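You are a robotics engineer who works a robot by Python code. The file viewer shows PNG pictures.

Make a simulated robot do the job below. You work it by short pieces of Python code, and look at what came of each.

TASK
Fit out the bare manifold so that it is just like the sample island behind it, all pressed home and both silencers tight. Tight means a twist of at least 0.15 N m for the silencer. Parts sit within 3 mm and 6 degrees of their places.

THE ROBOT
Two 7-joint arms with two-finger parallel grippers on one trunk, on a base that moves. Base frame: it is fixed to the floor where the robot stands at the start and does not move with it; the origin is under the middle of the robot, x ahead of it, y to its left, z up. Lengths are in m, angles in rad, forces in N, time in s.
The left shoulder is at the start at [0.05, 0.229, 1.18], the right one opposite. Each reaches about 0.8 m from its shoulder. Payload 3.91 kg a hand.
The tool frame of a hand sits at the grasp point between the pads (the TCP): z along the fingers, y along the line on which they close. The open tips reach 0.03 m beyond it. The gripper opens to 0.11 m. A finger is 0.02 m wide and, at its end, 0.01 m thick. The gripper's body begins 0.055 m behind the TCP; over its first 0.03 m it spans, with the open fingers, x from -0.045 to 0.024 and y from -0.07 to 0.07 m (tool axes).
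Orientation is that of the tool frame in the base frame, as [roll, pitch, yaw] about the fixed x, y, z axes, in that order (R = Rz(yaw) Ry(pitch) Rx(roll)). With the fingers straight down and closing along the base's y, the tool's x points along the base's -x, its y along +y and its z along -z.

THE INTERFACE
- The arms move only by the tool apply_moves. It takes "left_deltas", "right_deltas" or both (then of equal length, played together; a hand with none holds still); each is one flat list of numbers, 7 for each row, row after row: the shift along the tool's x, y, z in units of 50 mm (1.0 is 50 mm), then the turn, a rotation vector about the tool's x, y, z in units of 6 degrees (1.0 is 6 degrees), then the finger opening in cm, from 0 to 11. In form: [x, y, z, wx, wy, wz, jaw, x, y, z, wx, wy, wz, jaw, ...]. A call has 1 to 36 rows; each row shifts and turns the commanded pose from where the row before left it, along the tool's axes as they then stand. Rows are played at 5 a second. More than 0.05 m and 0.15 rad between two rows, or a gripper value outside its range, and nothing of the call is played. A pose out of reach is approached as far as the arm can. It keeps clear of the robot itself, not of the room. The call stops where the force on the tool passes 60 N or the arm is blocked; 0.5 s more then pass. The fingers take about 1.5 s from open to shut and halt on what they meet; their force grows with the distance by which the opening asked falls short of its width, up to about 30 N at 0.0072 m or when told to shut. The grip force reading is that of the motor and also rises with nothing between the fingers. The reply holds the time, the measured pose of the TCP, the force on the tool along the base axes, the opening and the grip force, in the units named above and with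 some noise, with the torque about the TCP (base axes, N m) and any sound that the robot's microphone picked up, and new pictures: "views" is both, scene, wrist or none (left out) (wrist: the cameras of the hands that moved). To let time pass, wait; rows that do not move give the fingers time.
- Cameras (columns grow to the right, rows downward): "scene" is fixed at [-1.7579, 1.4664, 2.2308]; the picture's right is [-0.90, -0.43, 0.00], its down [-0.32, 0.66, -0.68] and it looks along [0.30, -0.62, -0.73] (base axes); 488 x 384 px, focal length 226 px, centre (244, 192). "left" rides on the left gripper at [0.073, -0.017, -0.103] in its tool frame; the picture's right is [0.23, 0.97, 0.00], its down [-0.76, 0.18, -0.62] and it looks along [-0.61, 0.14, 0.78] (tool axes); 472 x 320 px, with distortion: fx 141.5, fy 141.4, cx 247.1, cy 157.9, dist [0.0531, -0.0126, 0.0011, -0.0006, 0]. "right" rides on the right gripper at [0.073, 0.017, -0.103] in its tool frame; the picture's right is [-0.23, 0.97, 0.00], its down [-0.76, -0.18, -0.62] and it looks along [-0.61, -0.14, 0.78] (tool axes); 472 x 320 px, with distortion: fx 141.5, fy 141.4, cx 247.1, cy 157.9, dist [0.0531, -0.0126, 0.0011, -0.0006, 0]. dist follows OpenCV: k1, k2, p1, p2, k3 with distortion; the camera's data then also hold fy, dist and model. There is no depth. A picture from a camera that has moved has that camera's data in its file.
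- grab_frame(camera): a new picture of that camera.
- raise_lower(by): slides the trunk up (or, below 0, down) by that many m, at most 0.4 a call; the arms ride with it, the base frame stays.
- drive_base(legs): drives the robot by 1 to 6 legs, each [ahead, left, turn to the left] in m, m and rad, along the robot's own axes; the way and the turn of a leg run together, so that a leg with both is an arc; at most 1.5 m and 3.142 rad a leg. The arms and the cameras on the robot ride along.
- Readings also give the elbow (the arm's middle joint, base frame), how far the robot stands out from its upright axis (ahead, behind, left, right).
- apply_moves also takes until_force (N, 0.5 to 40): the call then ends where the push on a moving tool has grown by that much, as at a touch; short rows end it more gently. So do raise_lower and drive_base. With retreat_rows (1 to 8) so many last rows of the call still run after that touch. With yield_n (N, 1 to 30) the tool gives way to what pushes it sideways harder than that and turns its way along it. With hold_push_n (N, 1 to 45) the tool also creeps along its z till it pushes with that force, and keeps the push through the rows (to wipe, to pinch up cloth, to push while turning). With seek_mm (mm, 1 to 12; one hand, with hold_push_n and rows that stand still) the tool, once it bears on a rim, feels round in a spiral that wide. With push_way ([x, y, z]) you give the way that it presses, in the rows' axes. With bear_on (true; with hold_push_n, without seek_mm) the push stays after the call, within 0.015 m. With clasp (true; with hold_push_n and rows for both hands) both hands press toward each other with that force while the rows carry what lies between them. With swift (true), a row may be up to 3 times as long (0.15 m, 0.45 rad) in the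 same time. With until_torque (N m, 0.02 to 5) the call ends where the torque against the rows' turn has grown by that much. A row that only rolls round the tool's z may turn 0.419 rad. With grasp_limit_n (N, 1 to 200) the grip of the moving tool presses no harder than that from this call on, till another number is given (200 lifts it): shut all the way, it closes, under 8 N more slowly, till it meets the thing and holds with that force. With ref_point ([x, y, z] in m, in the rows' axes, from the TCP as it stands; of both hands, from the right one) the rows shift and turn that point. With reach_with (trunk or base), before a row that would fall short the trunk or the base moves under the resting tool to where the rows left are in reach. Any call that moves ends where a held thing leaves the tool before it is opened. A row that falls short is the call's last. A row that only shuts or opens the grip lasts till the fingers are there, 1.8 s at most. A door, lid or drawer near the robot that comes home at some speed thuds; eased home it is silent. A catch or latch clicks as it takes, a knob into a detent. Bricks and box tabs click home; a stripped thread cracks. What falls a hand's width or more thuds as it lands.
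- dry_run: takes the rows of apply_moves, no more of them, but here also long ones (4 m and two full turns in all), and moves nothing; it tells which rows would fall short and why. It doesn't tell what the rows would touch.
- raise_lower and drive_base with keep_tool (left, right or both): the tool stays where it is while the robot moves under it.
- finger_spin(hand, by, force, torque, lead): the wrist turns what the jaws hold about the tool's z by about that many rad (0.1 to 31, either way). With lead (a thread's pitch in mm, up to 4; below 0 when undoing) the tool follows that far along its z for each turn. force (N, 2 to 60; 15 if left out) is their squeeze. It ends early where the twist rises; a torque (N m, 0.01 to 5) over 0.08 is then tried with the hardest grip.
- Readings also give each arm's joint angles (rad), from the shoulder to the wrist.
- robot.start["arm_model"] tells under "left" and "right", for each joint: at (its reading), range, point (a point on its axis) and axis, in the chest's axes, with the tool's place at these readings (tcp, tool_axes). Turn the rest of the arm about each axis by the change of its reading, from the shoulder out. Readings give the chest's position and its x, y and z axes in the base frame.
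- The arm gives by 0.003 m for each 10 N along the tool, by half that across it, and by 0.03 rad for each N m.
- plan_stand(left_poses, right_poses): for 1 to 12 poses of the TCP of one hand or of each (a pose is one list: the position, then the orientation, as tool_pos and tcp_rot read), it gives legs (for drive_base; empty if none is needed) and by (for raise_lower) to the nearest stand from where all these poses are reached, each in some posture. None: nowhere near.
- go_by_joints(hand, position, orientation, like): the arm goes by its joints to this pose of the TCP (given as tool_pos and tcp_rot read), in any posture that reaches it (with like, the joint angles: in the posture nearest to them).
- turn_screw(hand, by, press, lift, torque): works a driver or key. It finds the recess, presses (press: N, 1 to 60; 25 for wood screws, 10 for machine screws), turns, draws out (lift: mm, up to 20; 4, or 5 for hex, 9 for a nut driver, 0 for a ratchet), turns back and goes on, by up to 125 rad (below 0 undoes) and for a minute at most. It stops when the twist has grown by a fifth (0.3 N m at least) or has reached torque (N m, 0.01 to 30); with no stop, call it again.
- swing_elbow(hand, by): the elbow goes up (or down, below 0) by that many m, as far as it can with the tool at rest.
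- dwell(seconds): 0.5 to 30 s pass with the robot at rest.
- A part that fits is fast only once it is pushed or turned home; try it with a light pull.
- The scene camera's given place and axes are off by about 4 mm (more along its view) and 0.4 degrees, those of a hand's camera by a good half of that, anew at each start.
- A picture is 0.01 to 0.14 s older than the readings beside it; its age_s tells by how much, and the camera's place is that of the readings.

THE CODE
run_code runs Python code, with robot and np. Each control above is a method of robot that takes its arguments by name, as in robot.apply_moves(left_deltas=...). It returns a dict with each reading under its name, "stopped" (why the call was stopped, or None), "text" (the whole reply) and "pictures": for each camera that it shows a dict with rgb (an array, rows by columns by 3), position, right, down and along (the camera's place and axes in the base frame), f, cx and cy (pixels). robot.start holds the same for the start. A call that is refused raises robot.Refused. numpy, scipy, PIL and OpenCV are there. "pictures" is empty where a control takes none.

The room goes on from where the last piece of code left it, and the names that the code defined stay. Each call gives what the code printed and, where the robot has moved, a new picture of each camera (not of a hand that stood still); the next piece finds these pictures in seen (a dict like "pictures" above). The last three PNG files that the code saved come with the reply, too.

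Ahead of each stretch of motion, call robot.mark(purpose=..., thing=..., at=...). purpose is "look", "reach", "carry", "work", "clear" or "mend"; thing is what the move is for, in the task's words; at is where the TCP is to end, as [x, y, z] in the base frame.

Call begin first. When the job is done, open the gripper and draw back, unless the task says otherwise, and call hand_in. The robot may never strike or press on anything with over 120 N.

Request:
begin()

```text
The code runs in /workdir/runs/start0.
clock: 0.0
left_tool_pos: [0.3177, 0.4124, 1.1274]
left_tcp_rot: [3.141, 0.001, -3.14]
left_wrist_force: [0.2, -1.0, 0.7]
left_moment: [0.0, -0.01, -0.01]
left_opening: 0.1099
left_finger_force: 0.2
left_joint angles: [0.288, 1.922, -0.035, 2.042, 1.993, -1.646, 0.431]
left_elbow: [0.0392, 0.5185, 1.2892]
right_tool_pos: [0.2877, 0.0229, 1.1913]
right_tcp_rot: [3.14, 0.001, 3.141]
right_wrist_force: [-0.2, 0.6, 0.2]
right_moment: [0.01, 0.02, 0.0]
right_opening: 0.11
right_finger_force: 0.0
right_joint angles: [1.808, 0.11, -1.11, 1.843, -1.187, 1.957, -1.278]
right_elbow: [0.3473, -0.2446, 1.2607]
trunk travel left (down, up): [-0.4, 0.103]
robot x, y, heading: [0.0013, 0.0031, 0.001]
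stands out: [0.413, 0.295, 0.59, 0.308]
chest position: [-0.0003, 0.001, 1.1799]
chest axes: [[1.0, 0.0, 0.0], [0.0, 1.0, 0.0], [0.0, 0.0, 1.0]]
at 0 s; pictures: scene, right, left
```

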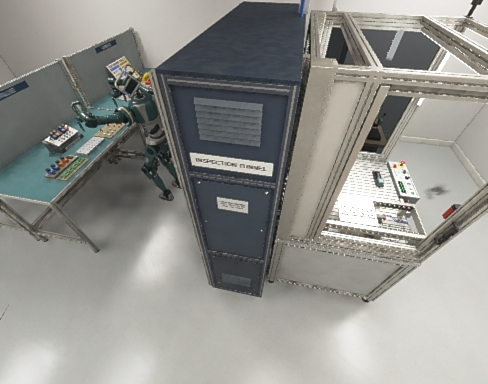

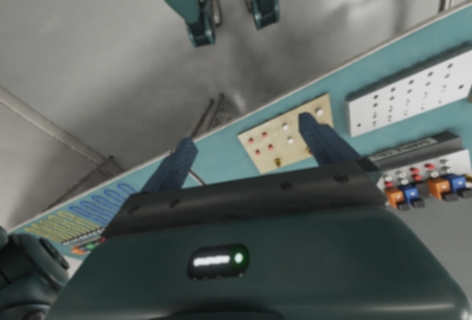

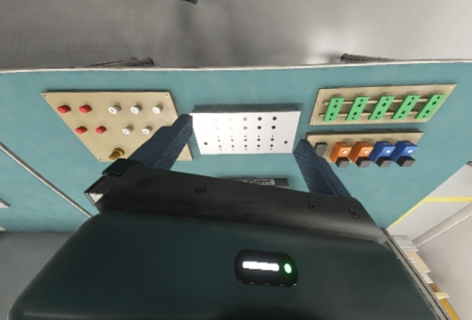

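```python
import numpy as np, cv2
from PIL import Image
print(robot.start.keys())
P=robot.start['pictures']
for k,v in P.items():
    print(k,{a:(b if a!='rgb' else b.shape) for a,b in v.items()})
print(robot.start['arm_model'])
def up(img,box,s,name):
    x0,y0,x1,y1=box
    im=cv2.resize(np.ascontiguousarray(img[y0:y1,x0:x1]),None,fx=s,fy=s,interpolation=cv2.INTER_CUBIC)
    Image.fromarray(im).save(name)
up(P['scene']['rgb'],(0,40,190,230),6,'a.png')
up(P['left']['rgb'],(20,60,472,220),3.5,'b.png')
up(P['right']['rgb'],(200,40,472,240),5,'c.png')
```

```text
dict_keys(['stopped', 'text', 'clock', 'left_tool_pos', 'left_tcp_rot', 'left_wrist_force', 'left_moment', 'left_opening', 'left_finger_force', 'left_joint angles', 'left_elbow', 'right_tool_pos', 'right_tcp_rot', 'right_wrist_force', 'right_moment', 'right_opening', 'right_finger_force', 'right_joint angles', 'right_elbow', 'trunk travel left (down, up)', 'robot x, y, heading', 'stands out', 'chest position', 'chest axes', 'pictures', 'arm_model'])
scene {'position': array([-1.7579,  1.4664,  2.2308]), 'right': array([-0.9017, -0.4324,  0.    ]), 'down': array([-0.3161,  0.6591, -0.6825]), 'along': array([ 0.2951, -0.6153, -0.7309]), 'f': 225.8, 'cx': 244.0, 'cy': 192.0, 'age_s': 0.05, 'rgb': (384, 488, 3)}
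right {'position': array([0.2149, 0.0413, 1.2957]), 'right': array([0.2272, 0.9738, 0.0017]), 'down': array([ 0.7617, -0.1788,  0.6228]), 'along': array([ 0.6068, -0.1402, -0.7824]), 'f': 141.5, 'cx': 247.1, 'cy': 157.9, 'fy': 141.4, 'dist': array([ 0.0531, -0.0126,  0.0011, -0.0006,  0.    ]), 'model': 'radial', 'age_s': 0.024, 'rgb': (320, 472, 3)}
left {'position': array([0.2452, 0.3957, 1.231 ]), 'right': array([-0.2261,  0.9741,  0.    ]), 'down': array([0.7618, 0.1768, 0.6232]), 'along': array([ 0.6072,  0.141 , -0.782 ]), 'f': 141.5, 'cx': 247.1, 'cy': 157.9, 'fy': 141.4, 'dist': array([ 0.0531, -0.0126,  0.0011, -0.0006,  0.    ]), 'model': 'radial', 'age_s': 0.028, 'rgb': (320, 472, 3)}
{'left': {'at': [0.28833, 1.92143, -0.03526, 2.04273, 1.99229, -1.64585, 0.43022], 'range': [[-1.15192, 2.96706], [-0.40143, 2.56563], [-2.56563, 2.56563], [0.03491, 2.51327], [-2.86234, 2.86234], [-2.00713, 2.00713], [-3.00197, 3.00197]], 'point': [[0.05, 0.1646, 0.0], [0.05, 0.229, 0.0], [0.0409, 0.3163, 0.0306], [0.0391, 0.5204, 0.1072], [0.1331, 0.4973, 0.1225], [0.318, 0.4124, 0.1378], [0.318, 0.4124, 0.0828]], 'axis': [[0.0, -1.0, 0.0], [0.9587, 0.0, 0.2843], [0.0977, -0.9391, -0.3294], [0.2331, 0.3433, -0.9098], [-0.9062, 0.4162, -0.0751], [-0.4173, -0.9087, -0.0001], [-0.0001, -0.0001, 1.0]], 'slides': [False, False, False, False, False, False, False], 'tcp': [0.318, 0.4124, -0.0522], 'tool_axes': [[-1.0, 0.0003, -0.0001], [0.0003, 1.0, 0.0001], [0.0001, 0.0001, -1.0]]}, 'right': {'at': [1.80834, 0.10943, -1.1102, 1.84254, -1.18665, 1.95582, -1.27706], 'range': [[-1.15192, 2.96706], [-0.40143, 2.56563], [-2.56563, 2.56563], [0.03491, 2.51327], [-2.86234, 2.86234], [-2.00713, 2.00713], [-3.00197, 3.00197]], 'point': [[0.05, -0.1646, 0.0], [0.05, -0.229, 0.0], [0.1398, -0.2392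, 0.0217], [0.3493, -0.2451, 0.0816], [0.3421, -0.1572, 0.1246], [0.2874, 0.0237, 0.2012], [0.2874, 0.0237, 0.1462]], 'axis': [[0.0, -1.0, 0.0], [0.2352, 0.0, -0.9719], [0.9661, -0.1093, 0.2338], [-0.2579, -0.4418, 0.8593], [-0.2684, 0.8871, 0.3755], [-0.9572, -0.2895, 0.0], [0.0, 0.0, -1.0]], 'slides': [False, False, False, False, False, False, False], 'tcp': [0.2874, 0.0238, 0.0112], 'tool_axes': [[-1.0, 0.0, 0.0], [0.0, 1.0, 0.0], [0.0, 0.0, -1.0]]}}
at 0 s; pictures: a.png, b.png, c.png
```

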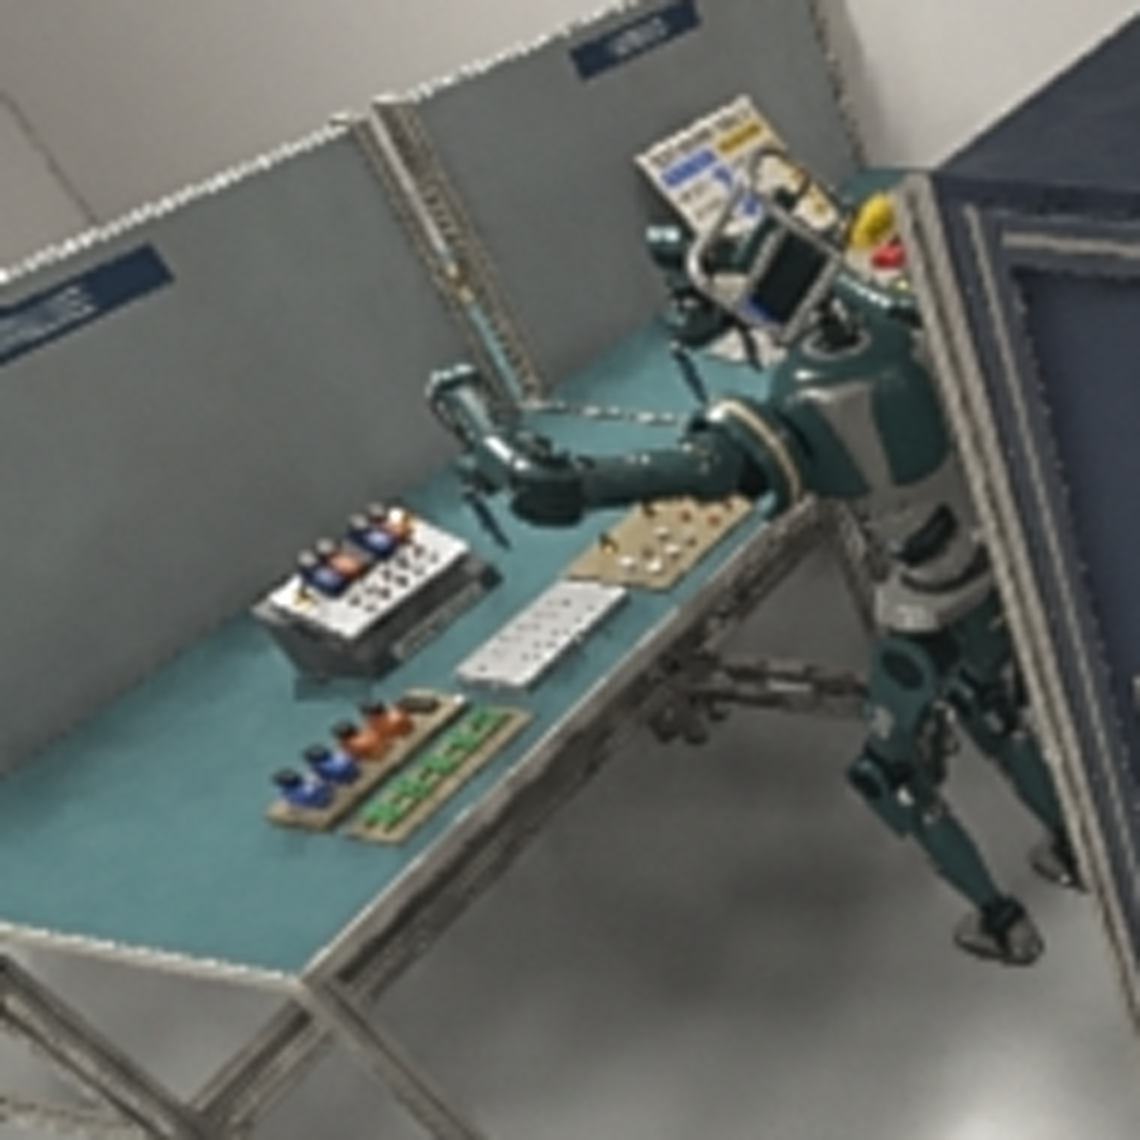

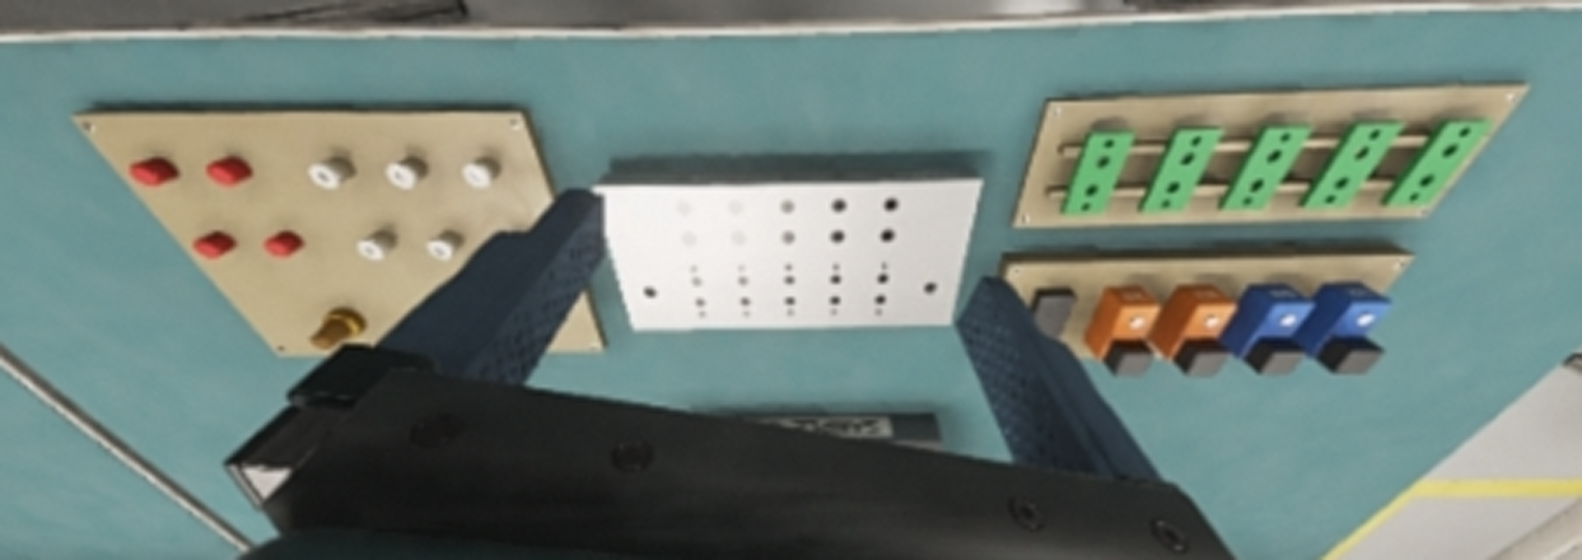

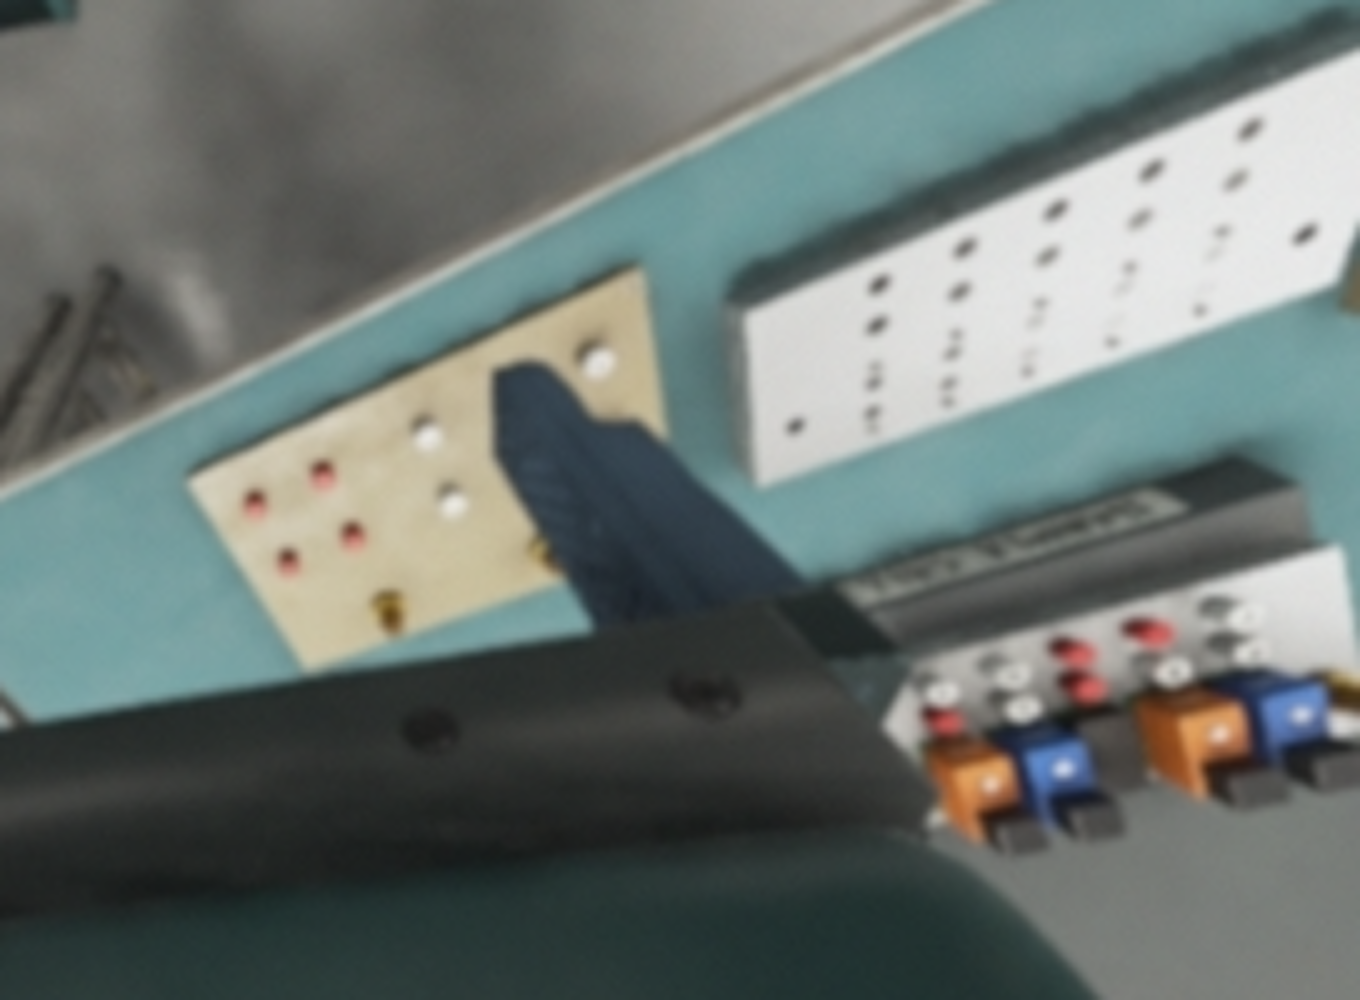

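```python
from scipy.spatial.transform import Rotation as Rot
def Kd(p):
    K=np.array([[p['f'],0,p['cx']],[0,p.get('fy',p['f']),p['cy']],[0,0,1.]])
    d=np.array(p.get('dist',np.zeros(5)),float)
    return K,d
def Rc(p):
    R=np.array([p['right'],p['down'],p['along']],float).T
    u,s,vt=np.linalg.svd(R); return u@vt
def ray(p,uv):
    K,d=Kd(p)
    n=cv2.undistortPointsIter(np.array(uv,float).reshape(-1,1,2),K,d,None,None,(3,50,1e-9)).reshape(-1,2)
    v=np.c_[n,np.ones(len(n))]@Rc(p).T
    v/=np.linalg.norm(v,axis=1,keepdims=True)
    return v if np.ndim(uv)>1 else v[0]
def proj(p,X):
    X=np.array(X,float); sh=X.shape
    c=(X.reshape(-1,3)-p['position'])@Rc(p)
    K,d=Kd(p)
    x=c[:,0]/c[:,2];y=c[:,1]/c[:,2];r2=x*x+y*y
    f=1+d[0]*r2+d[1]*r2*r2
    xd=x*f+2*d[2]*x*y+d[3]*(r2+2*x*x); yd=y*f+d[2]*(r2+2*y*y)+2*d[3]*x*y
    uv=np.c_[K[0,0]*xd+K[0,2],K[1,1]*yd+K[1,2]]
    uv[(c[:,2]<=0)|(r2>5)]=-1000
    return uv.reshape(sh[:-1]+(2,))
def onz(p,uv,z):
    v=ray(p,uv); o=np.array(p['position'])
    t=(z-o[2])/v[...,2]
    return o+v*np.asarray(t)[...,None]
def tri(obs):
    A=np.zeros((3,3));b=np.zeros(3)
    for p,uv in obs:
        v=ray(p,uv);M=np.eye(3)-np.outer(v,v);A+=M;b+=M@p['position']
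    X=np.linalg.solve(A,b)
    return X,[np.round(proj(p,X)-uv,1) for p,uv in obs]
def avg(cam,n=6):
    fs=[robot.grab_frame(camera=cam) for i in range(n)]
    ps=[f['pictures'][cam] for f in fs]
    p=dict(ps[-1]); p['rgb']=np.mean([q['rgb'].astype(float) for q in ps],0).round().astype(np.uint8)
    for k in ['position','right','down','along']: p[k]=np.mean([q[k] for q in ps],0)
    return p
def ortho(p,z,xr,yr,res=0.0005,name=None,grid=None):
    xs=np.arange(xr[1],xr[0],-res); ys=np.arange(yr[1],yr[0],-res)
    Y,X=np.meshgrid(ys,xs)
    uv=proj(p,np.stack([X,Y,np.full_like(X,z)],-1)).astype(np.float32)
    im=cv2.remap(p['rgb'],uv[...,0],uv[...,1],cv2.INTER_CUBIC)
    if grid:
        im=im.copy()
        for x in np.arange(np.ceil(xr[0]/grid)*grid,xr[1],grid):
            r=int(round((xr[1]-x)/res)); cv2.line(im,(0,r),(12,r),(255,255,0),1); cv2.putText(im,'%.3f'%x,(14,r+4),0,0.4,(255,255,0),1)
        for y in np.arange(np.ceil(yr[0]/grid)*grid,yr[1],grid):
            c=int(round((yr[1]-y)/res)); cv2.line(im,(c,0),(c,12),(255,255,0),1); cv2.putText(im,'%.3f'%y,(c-18,24),0,0.4,(255,255,0),1)
    if name: Image.fromarray(im).save(name)
    return im
L0=avg('left');R0=avg('right');S0=avg('scene')
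f=robot.grab_frame(camera='left'); print(f['text'])
Lb=lambda u,v:((u+.5)/3.5-.5+20,(v+.5)/3.5-.5+60)
Rb=lambda u,v:((u+.5)/5-.5+200,(v+.5)/5-.5+40)
for nm,l,r in [('sil -y',(650,292),(795,426)),('sil +y',(930,288),(1305,234)),('p1 near',(684,207),(879,285)),('p5 near',(891,204),(1250,129)),('corner',(636,330),(760,486)),('tray',(76,116),(187,477)),('tray2',(523,110),(642,268)),('red',(153,171),(256,505))]:
    print(nm,tri([(L0,Lb(*l)),(R0,Rb(*r))]))
```

```text
taken
sil -y (array([0.48563318, 0.32926065, 0.88602547]), [array([ 0.1, -0.4]), array([0.1, 0.4])])
sil +y (array([0.43000394, 0.55037192, 0.88668046]), [array([ 0.1, -0.4]), array([0. , 0.4])])
p1 near (array([0.40626014, 0.35002491, 0.8871679 ]), [array([ 0. , -0.2]), array([0. , 0.2])])
p5 near (array([0.37002153, 0.49519681, 0.88685099]), [array([ 0.1, -0.3]), array([-0.1,  0.4])])
corner (array([0.5275562 , 0.31926486, 0.8851733 ]), [array([ 0.1, -0.6]), array([0.2, 0.6])])
tray (array([ 0.44605778, -0.04723487,  0.86370045]), [array([-0.1, -1. ]), array([0.2, 0.6])])
tray2 (array([0.37348123, 0.2373136 , 0.86690544]), [array([-0. ,  0.1]), array([-0. , -0.1])])
red (array([ 0.4701615 , -0.00410881,  0.87627467]), [array([ 0. , -0.5]), array([0.1, 0.3])])
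at 0 s; pictures: none, as the robot has not moved
```

```python
ortho(L0,0.887,(0.2,0.7),(-0.1,0.95),0.0007,'a.png',0.05)
ortho(R0,0.887,(0.25,0.85),(-0.1,0.75),0.0007,'b.png',0.05)
ortho(S0,0.887,(0.1,1.0),(-0.2,1.1),0.001,'c.png',0.1)
```

```text
at 0 s; pictures: a.png, b.png, c.png
```

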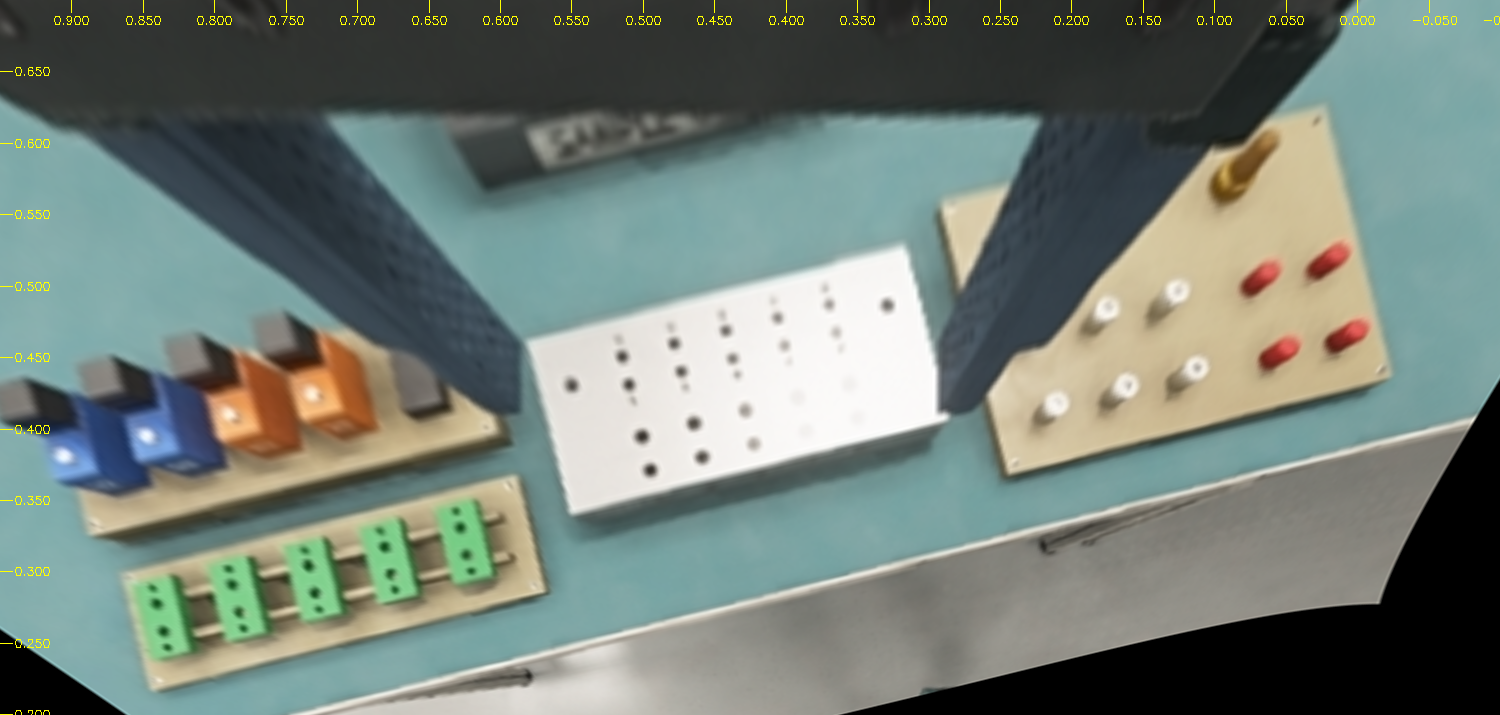

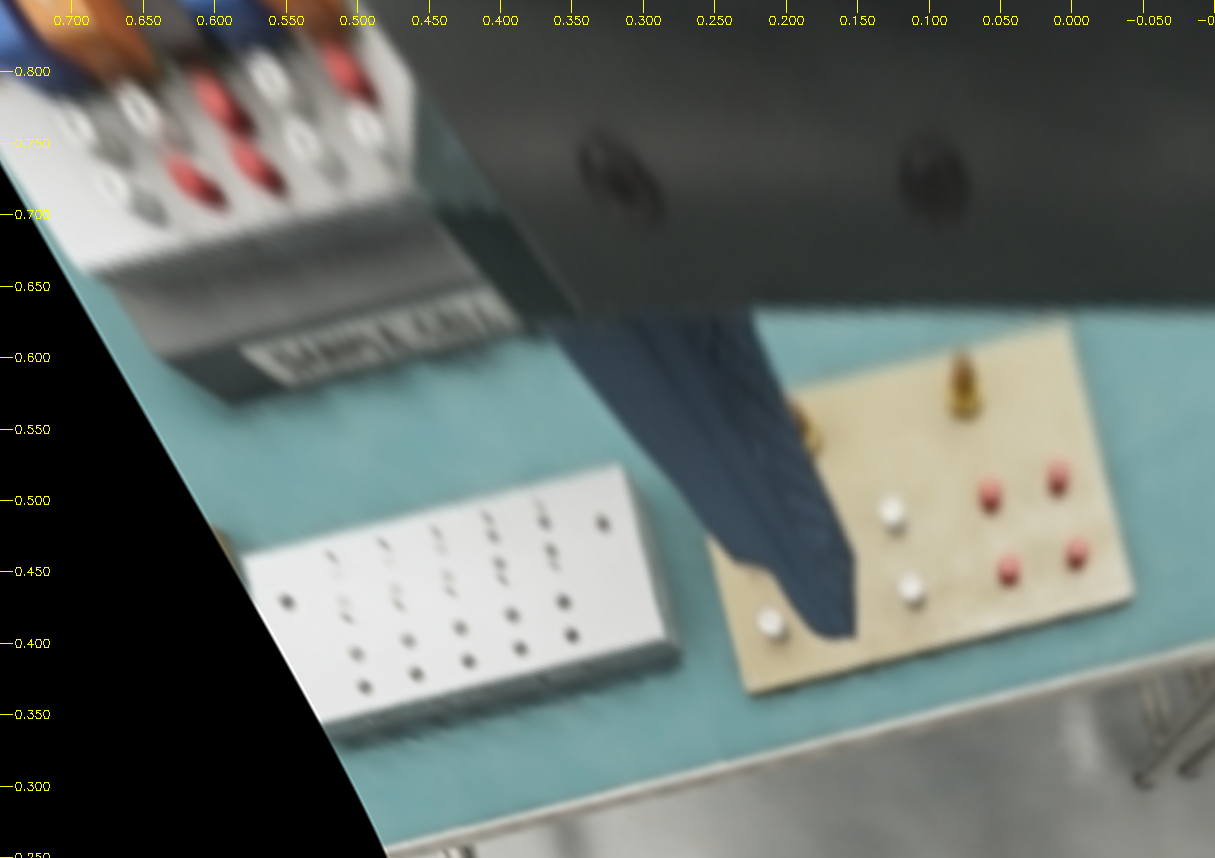

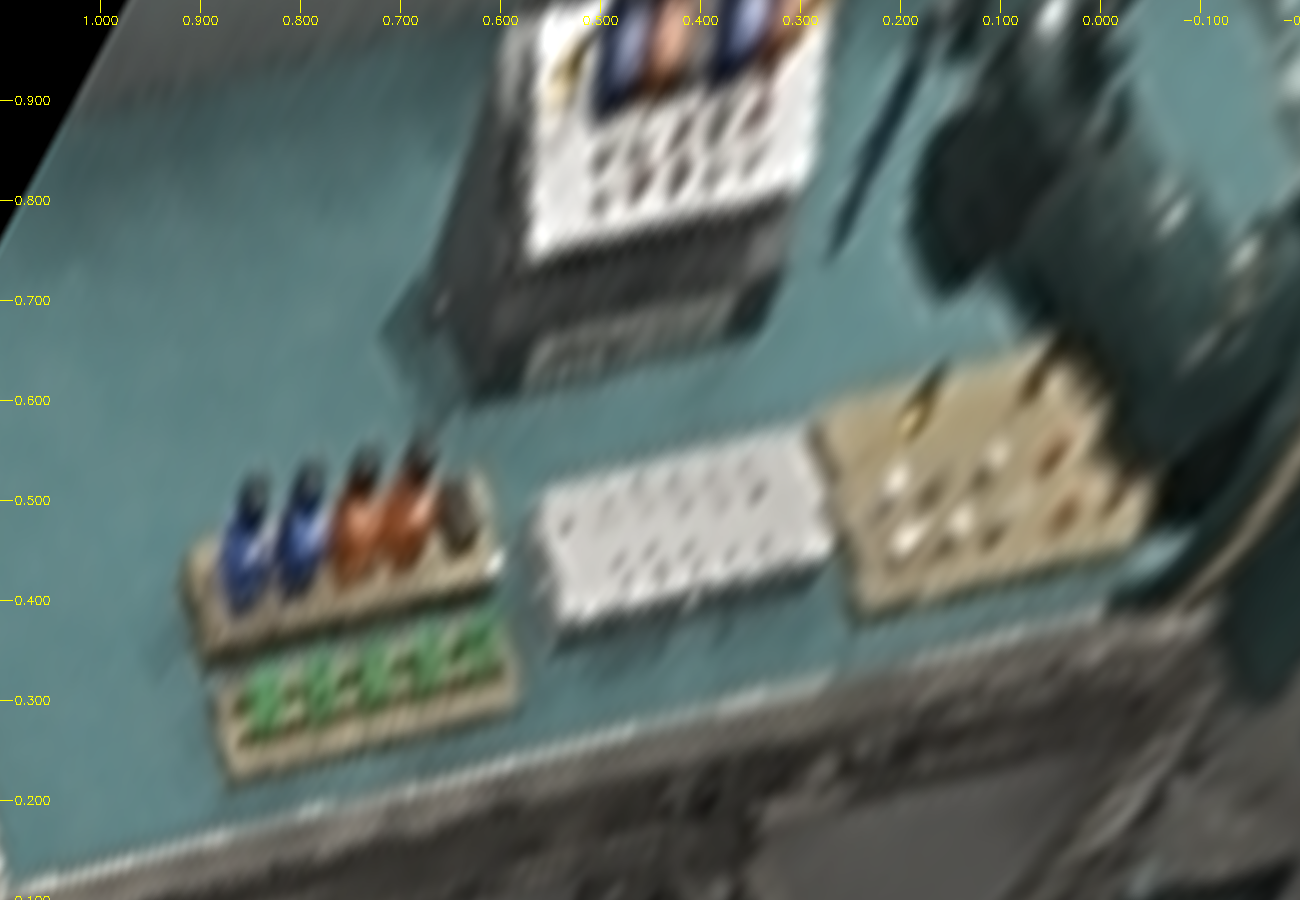

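```python
th=np.arctan2(0.48563-0.43000,0.55037-0.32926); print(np.degrees(th))
def setframe(O_,th_):
    global O,TH,RB
    O=np.array(O_,float);TH=th_;RB=Rot.from_euler('z',TH).as_matrix()
setframe([(0.48563+0.43)/2,(0.55037+0.32926)/2,0.8865],th)
def W(b): return np.asarray(b,float)@RB.T+O
def B(w): return (np.asarray(w,float)-O)@RB
def orthoB(p,h,ur,vr,res=0.0005,name=None,grid=None):
    us=np.arange(ur[1],ur[0],-res); vs=np.arange(vr[1],vr[0],-res)
    V,U=np.meshgrid(vs,us)
    uv=proj(p,W(np.stack([U,V,np.full_like(U,h)],-1))).astype(np.float32)
    im=cv2.remap(p['rgb'],uv[...,0],uv[...,1],cv2.INTER_CUBIC)
    if grid:
        im=im.copy()
        for x in np.arange(np.ceil(ur[0]/grid)*grid,ur[1],grid):
            r=int(round((ur[1]-x)/res)); cv2.line(im,(0,r),(12,r),(255,0,255),1); cv2.putText(im,'%.0f'%(x*1000),(14,r+4),0,0.4,(255,0,255),1)
        for y in np.arange(np.ceil(vr[0]/grid)*grid,vr[1],grid):
            c=int(round((vr[1]-y)/res)); cv2.line(im,(c,0),(c,12),(255,0,255),1); cv2.putText(im,'%.0f'%(y*1000),(c-12,24),0,0.4,(255,0,255),1)
    if name: Image.fromarray(im).save(name)
    return im
orthoB(L0,0,(-0.2,0.15),(-0.15,0.5),0.0005,'a.png',0.02)
orthoB(L0,0,(-0.2,0.15),(-0.5,0.15),0.0005,'b.png',0.02)
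print(B([0,0,0]))
up(R0['rgb'],(360,120,472,230),10,'c.png')
```

```text
14.122180673168923
[-0.55128941 -0.31482026 -0.8865    ]
at 0 s; pictures: a.png, b.png, c.png
```

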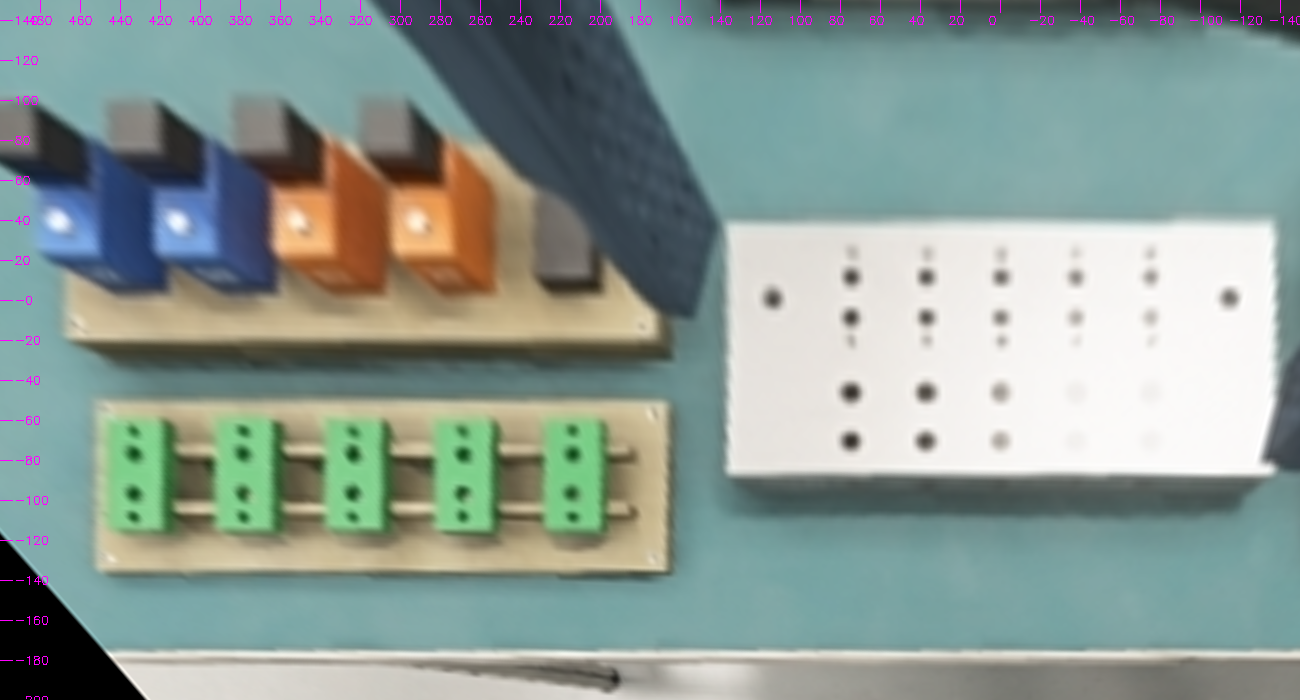

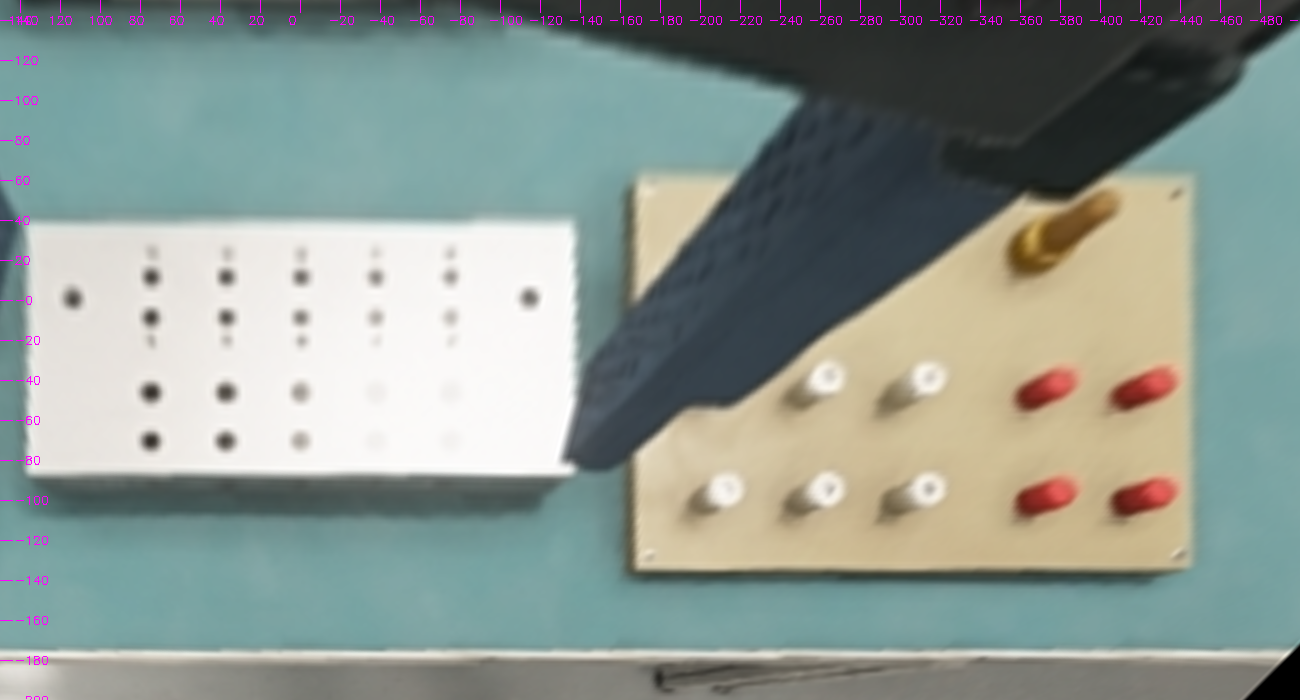

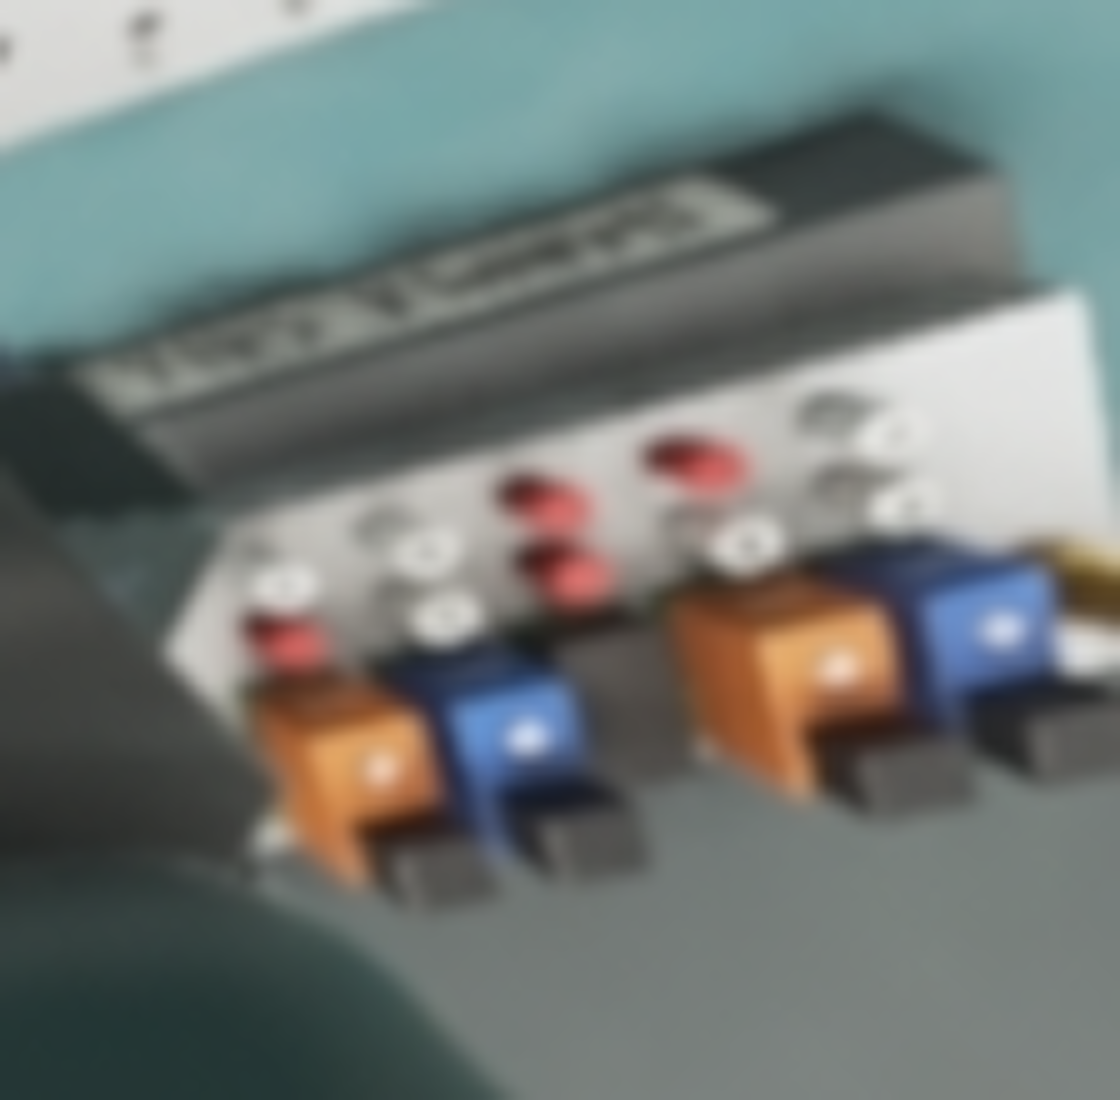

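```python
tgt=W([-0.46,0.0,0]);print(tgt)
d=tgt[:2]-np.array([0.0,0.001])
a=Rot.from_euler('z',-TH/2).as_matrix()[:2,:2]@d/(np.sin(TH/2)/(TH/2))
print(a)
robot.mark(purpose='reach',thing='manifold',at=list(W([-0.46+0.318,0.412,0.24])))
r=robot.drive_base(legs=[[float(a[0]),float(a[1]),float(TH)]])
print(r['text'])
L1=avg('left');R1=avg('right')
up(L1['rgb'],(0,0,472,320),3,'a.png');up(R1['rgb'],(0,0,472,320),3,'b.png')
```

```text
[0.01171729 0.32757939 0.8865    ]
[0.05190532 0.32348033]
clock: 3.5
left_tool_pos: [0.2207, 0.7983, 1.1289]
left_tcp_rot: [-3.141, 0.001, -2.898]
left_wrist_force: [0.3, 0.1, -0.6]
left_moment: [-0.01, -0.01, 0.03]
left_opening: 0.1099
left_finger_force: 0.1
left_joint angles: [0.288, 1.922, -0.035, 2.042, 1.993, -1.646, 0.429]
left_elbow: [-0.0755, 0.8368, 1.2869]
right_tool_pos: [0.2841, 0.4135, 1.1907]
right_tcp_rot: [3.141, -0.001, -2.897]
right_wrist_force: [-0.5, 0.2, -0.8]
right_moment: [-0.02, -0.02, 0.03]
right_opening: 0.11
right_finger_force: 0.0
right_joint angles: [1.808, 0.11, -1.11, 1.843, -1.187, 1.957, -1.278]
right_elbow: [0.4084, 0.1658, 1.2619]
trunk travel left (down, up): [-0.4, 0.103]
robot x, y, heading: [0.0092, 0.321, 0.248]
stands out: [0.413, 0.295, 0.59, 0.309]
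chest position: [0.0112, 0.3216, 1.1796]
chest axes: [[0.9703, 0.2418, 0.0], [-0.2418, 0.9703, 0.0004], [0.0001, -0.0003, 1.0]]
at 3 s; pictures: scene, right, left, a.png, b.png
```

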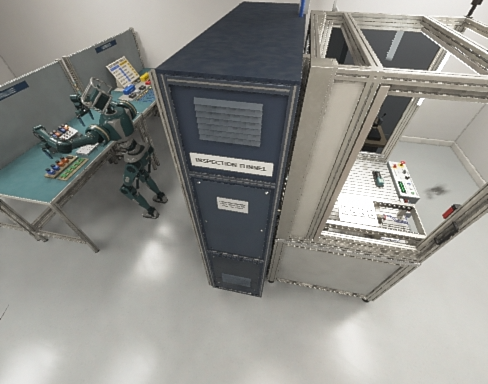

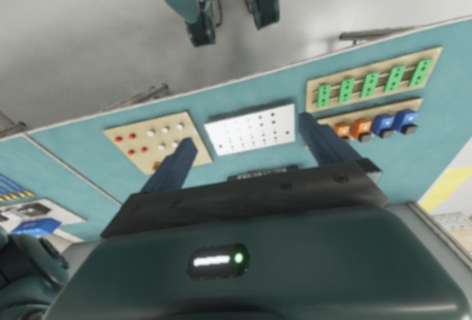

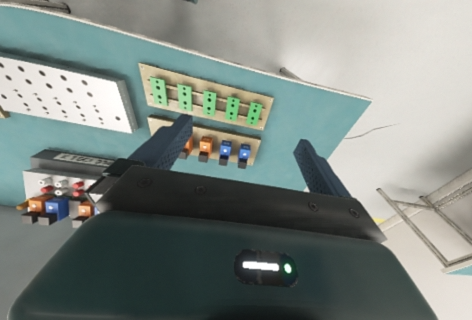

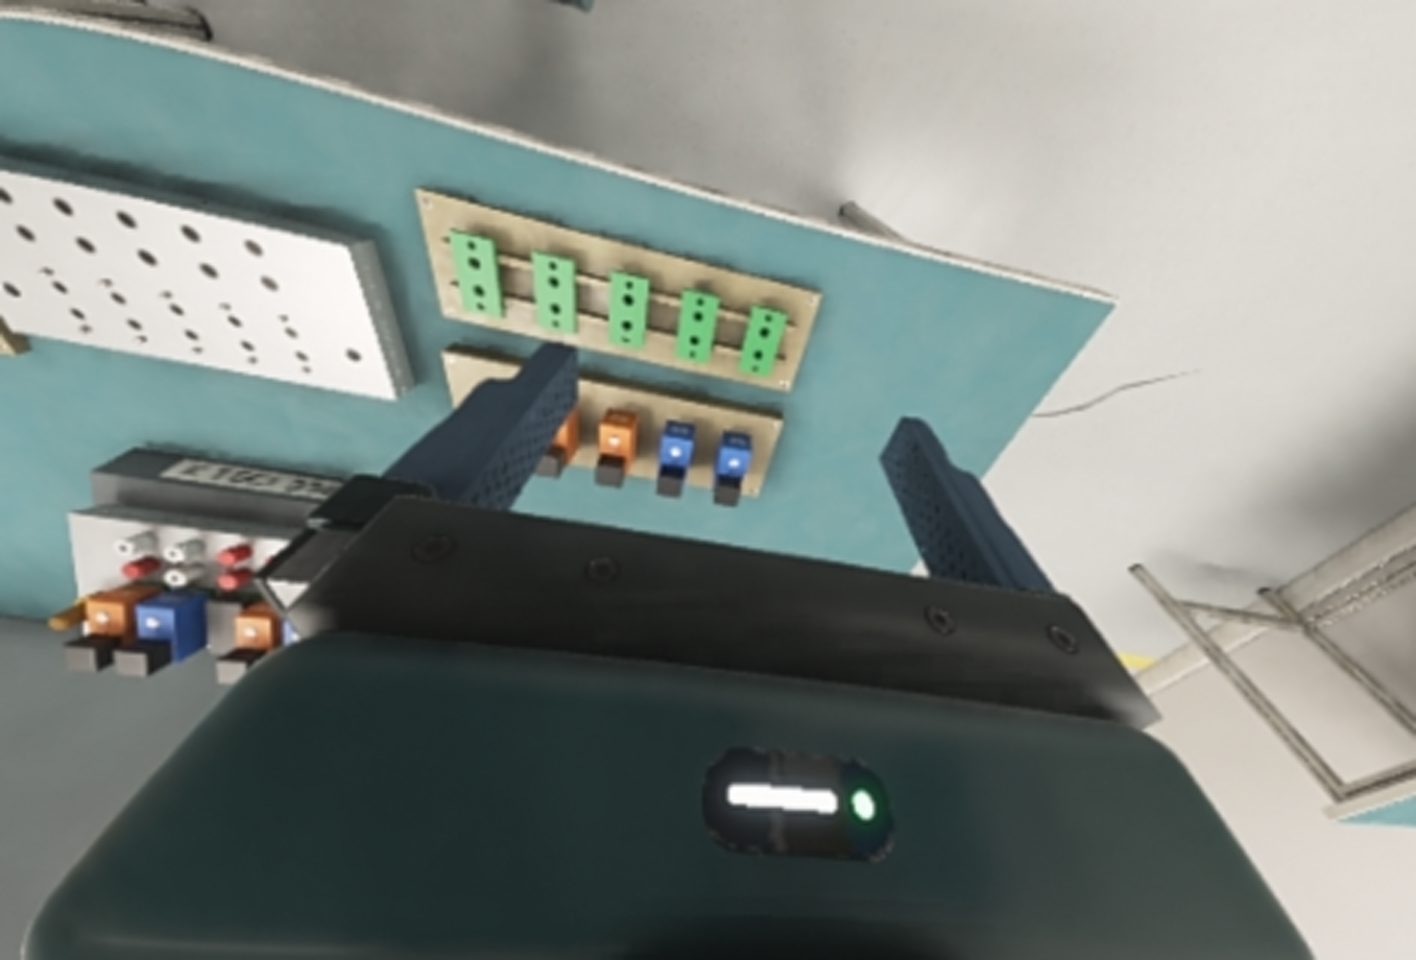

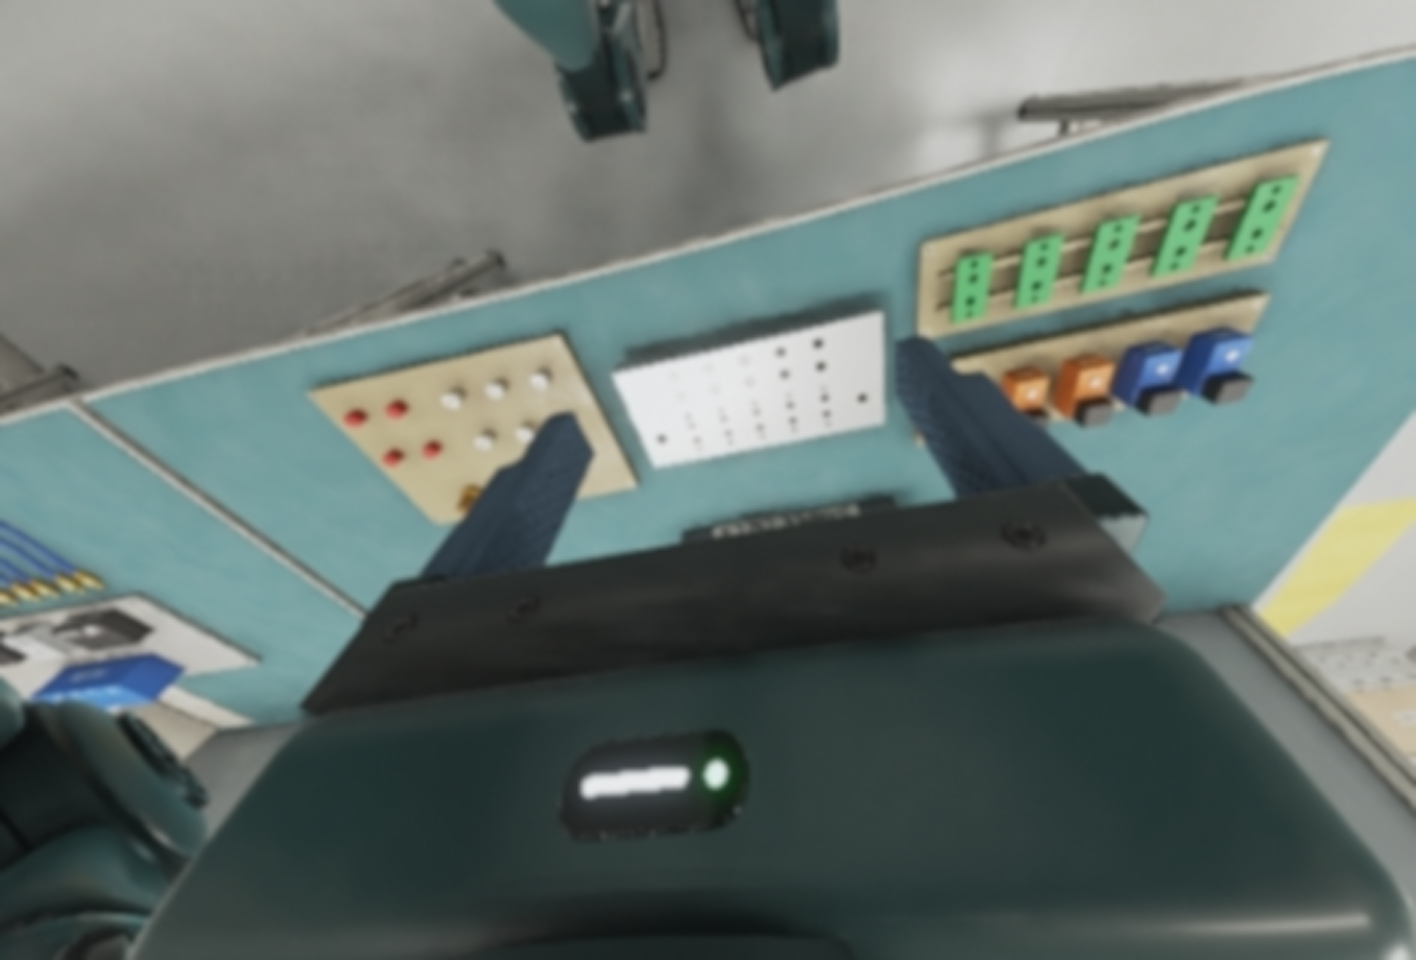

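```python
orthoB(L1,0,(-0.2,0.15),(-0.15,0.5),0.0005,'a.png',0.02)
orthoB(R1,0,(-0.2,0.15),(-0.15,0.5),0.0005,'b.png',0.02)
up(L1['rgb'][::-1,::-1],(472-120,320-235,472,320-140),10,'c.png')
```

```text
at 3 s; pictures: a.png, b.png, c.png
```

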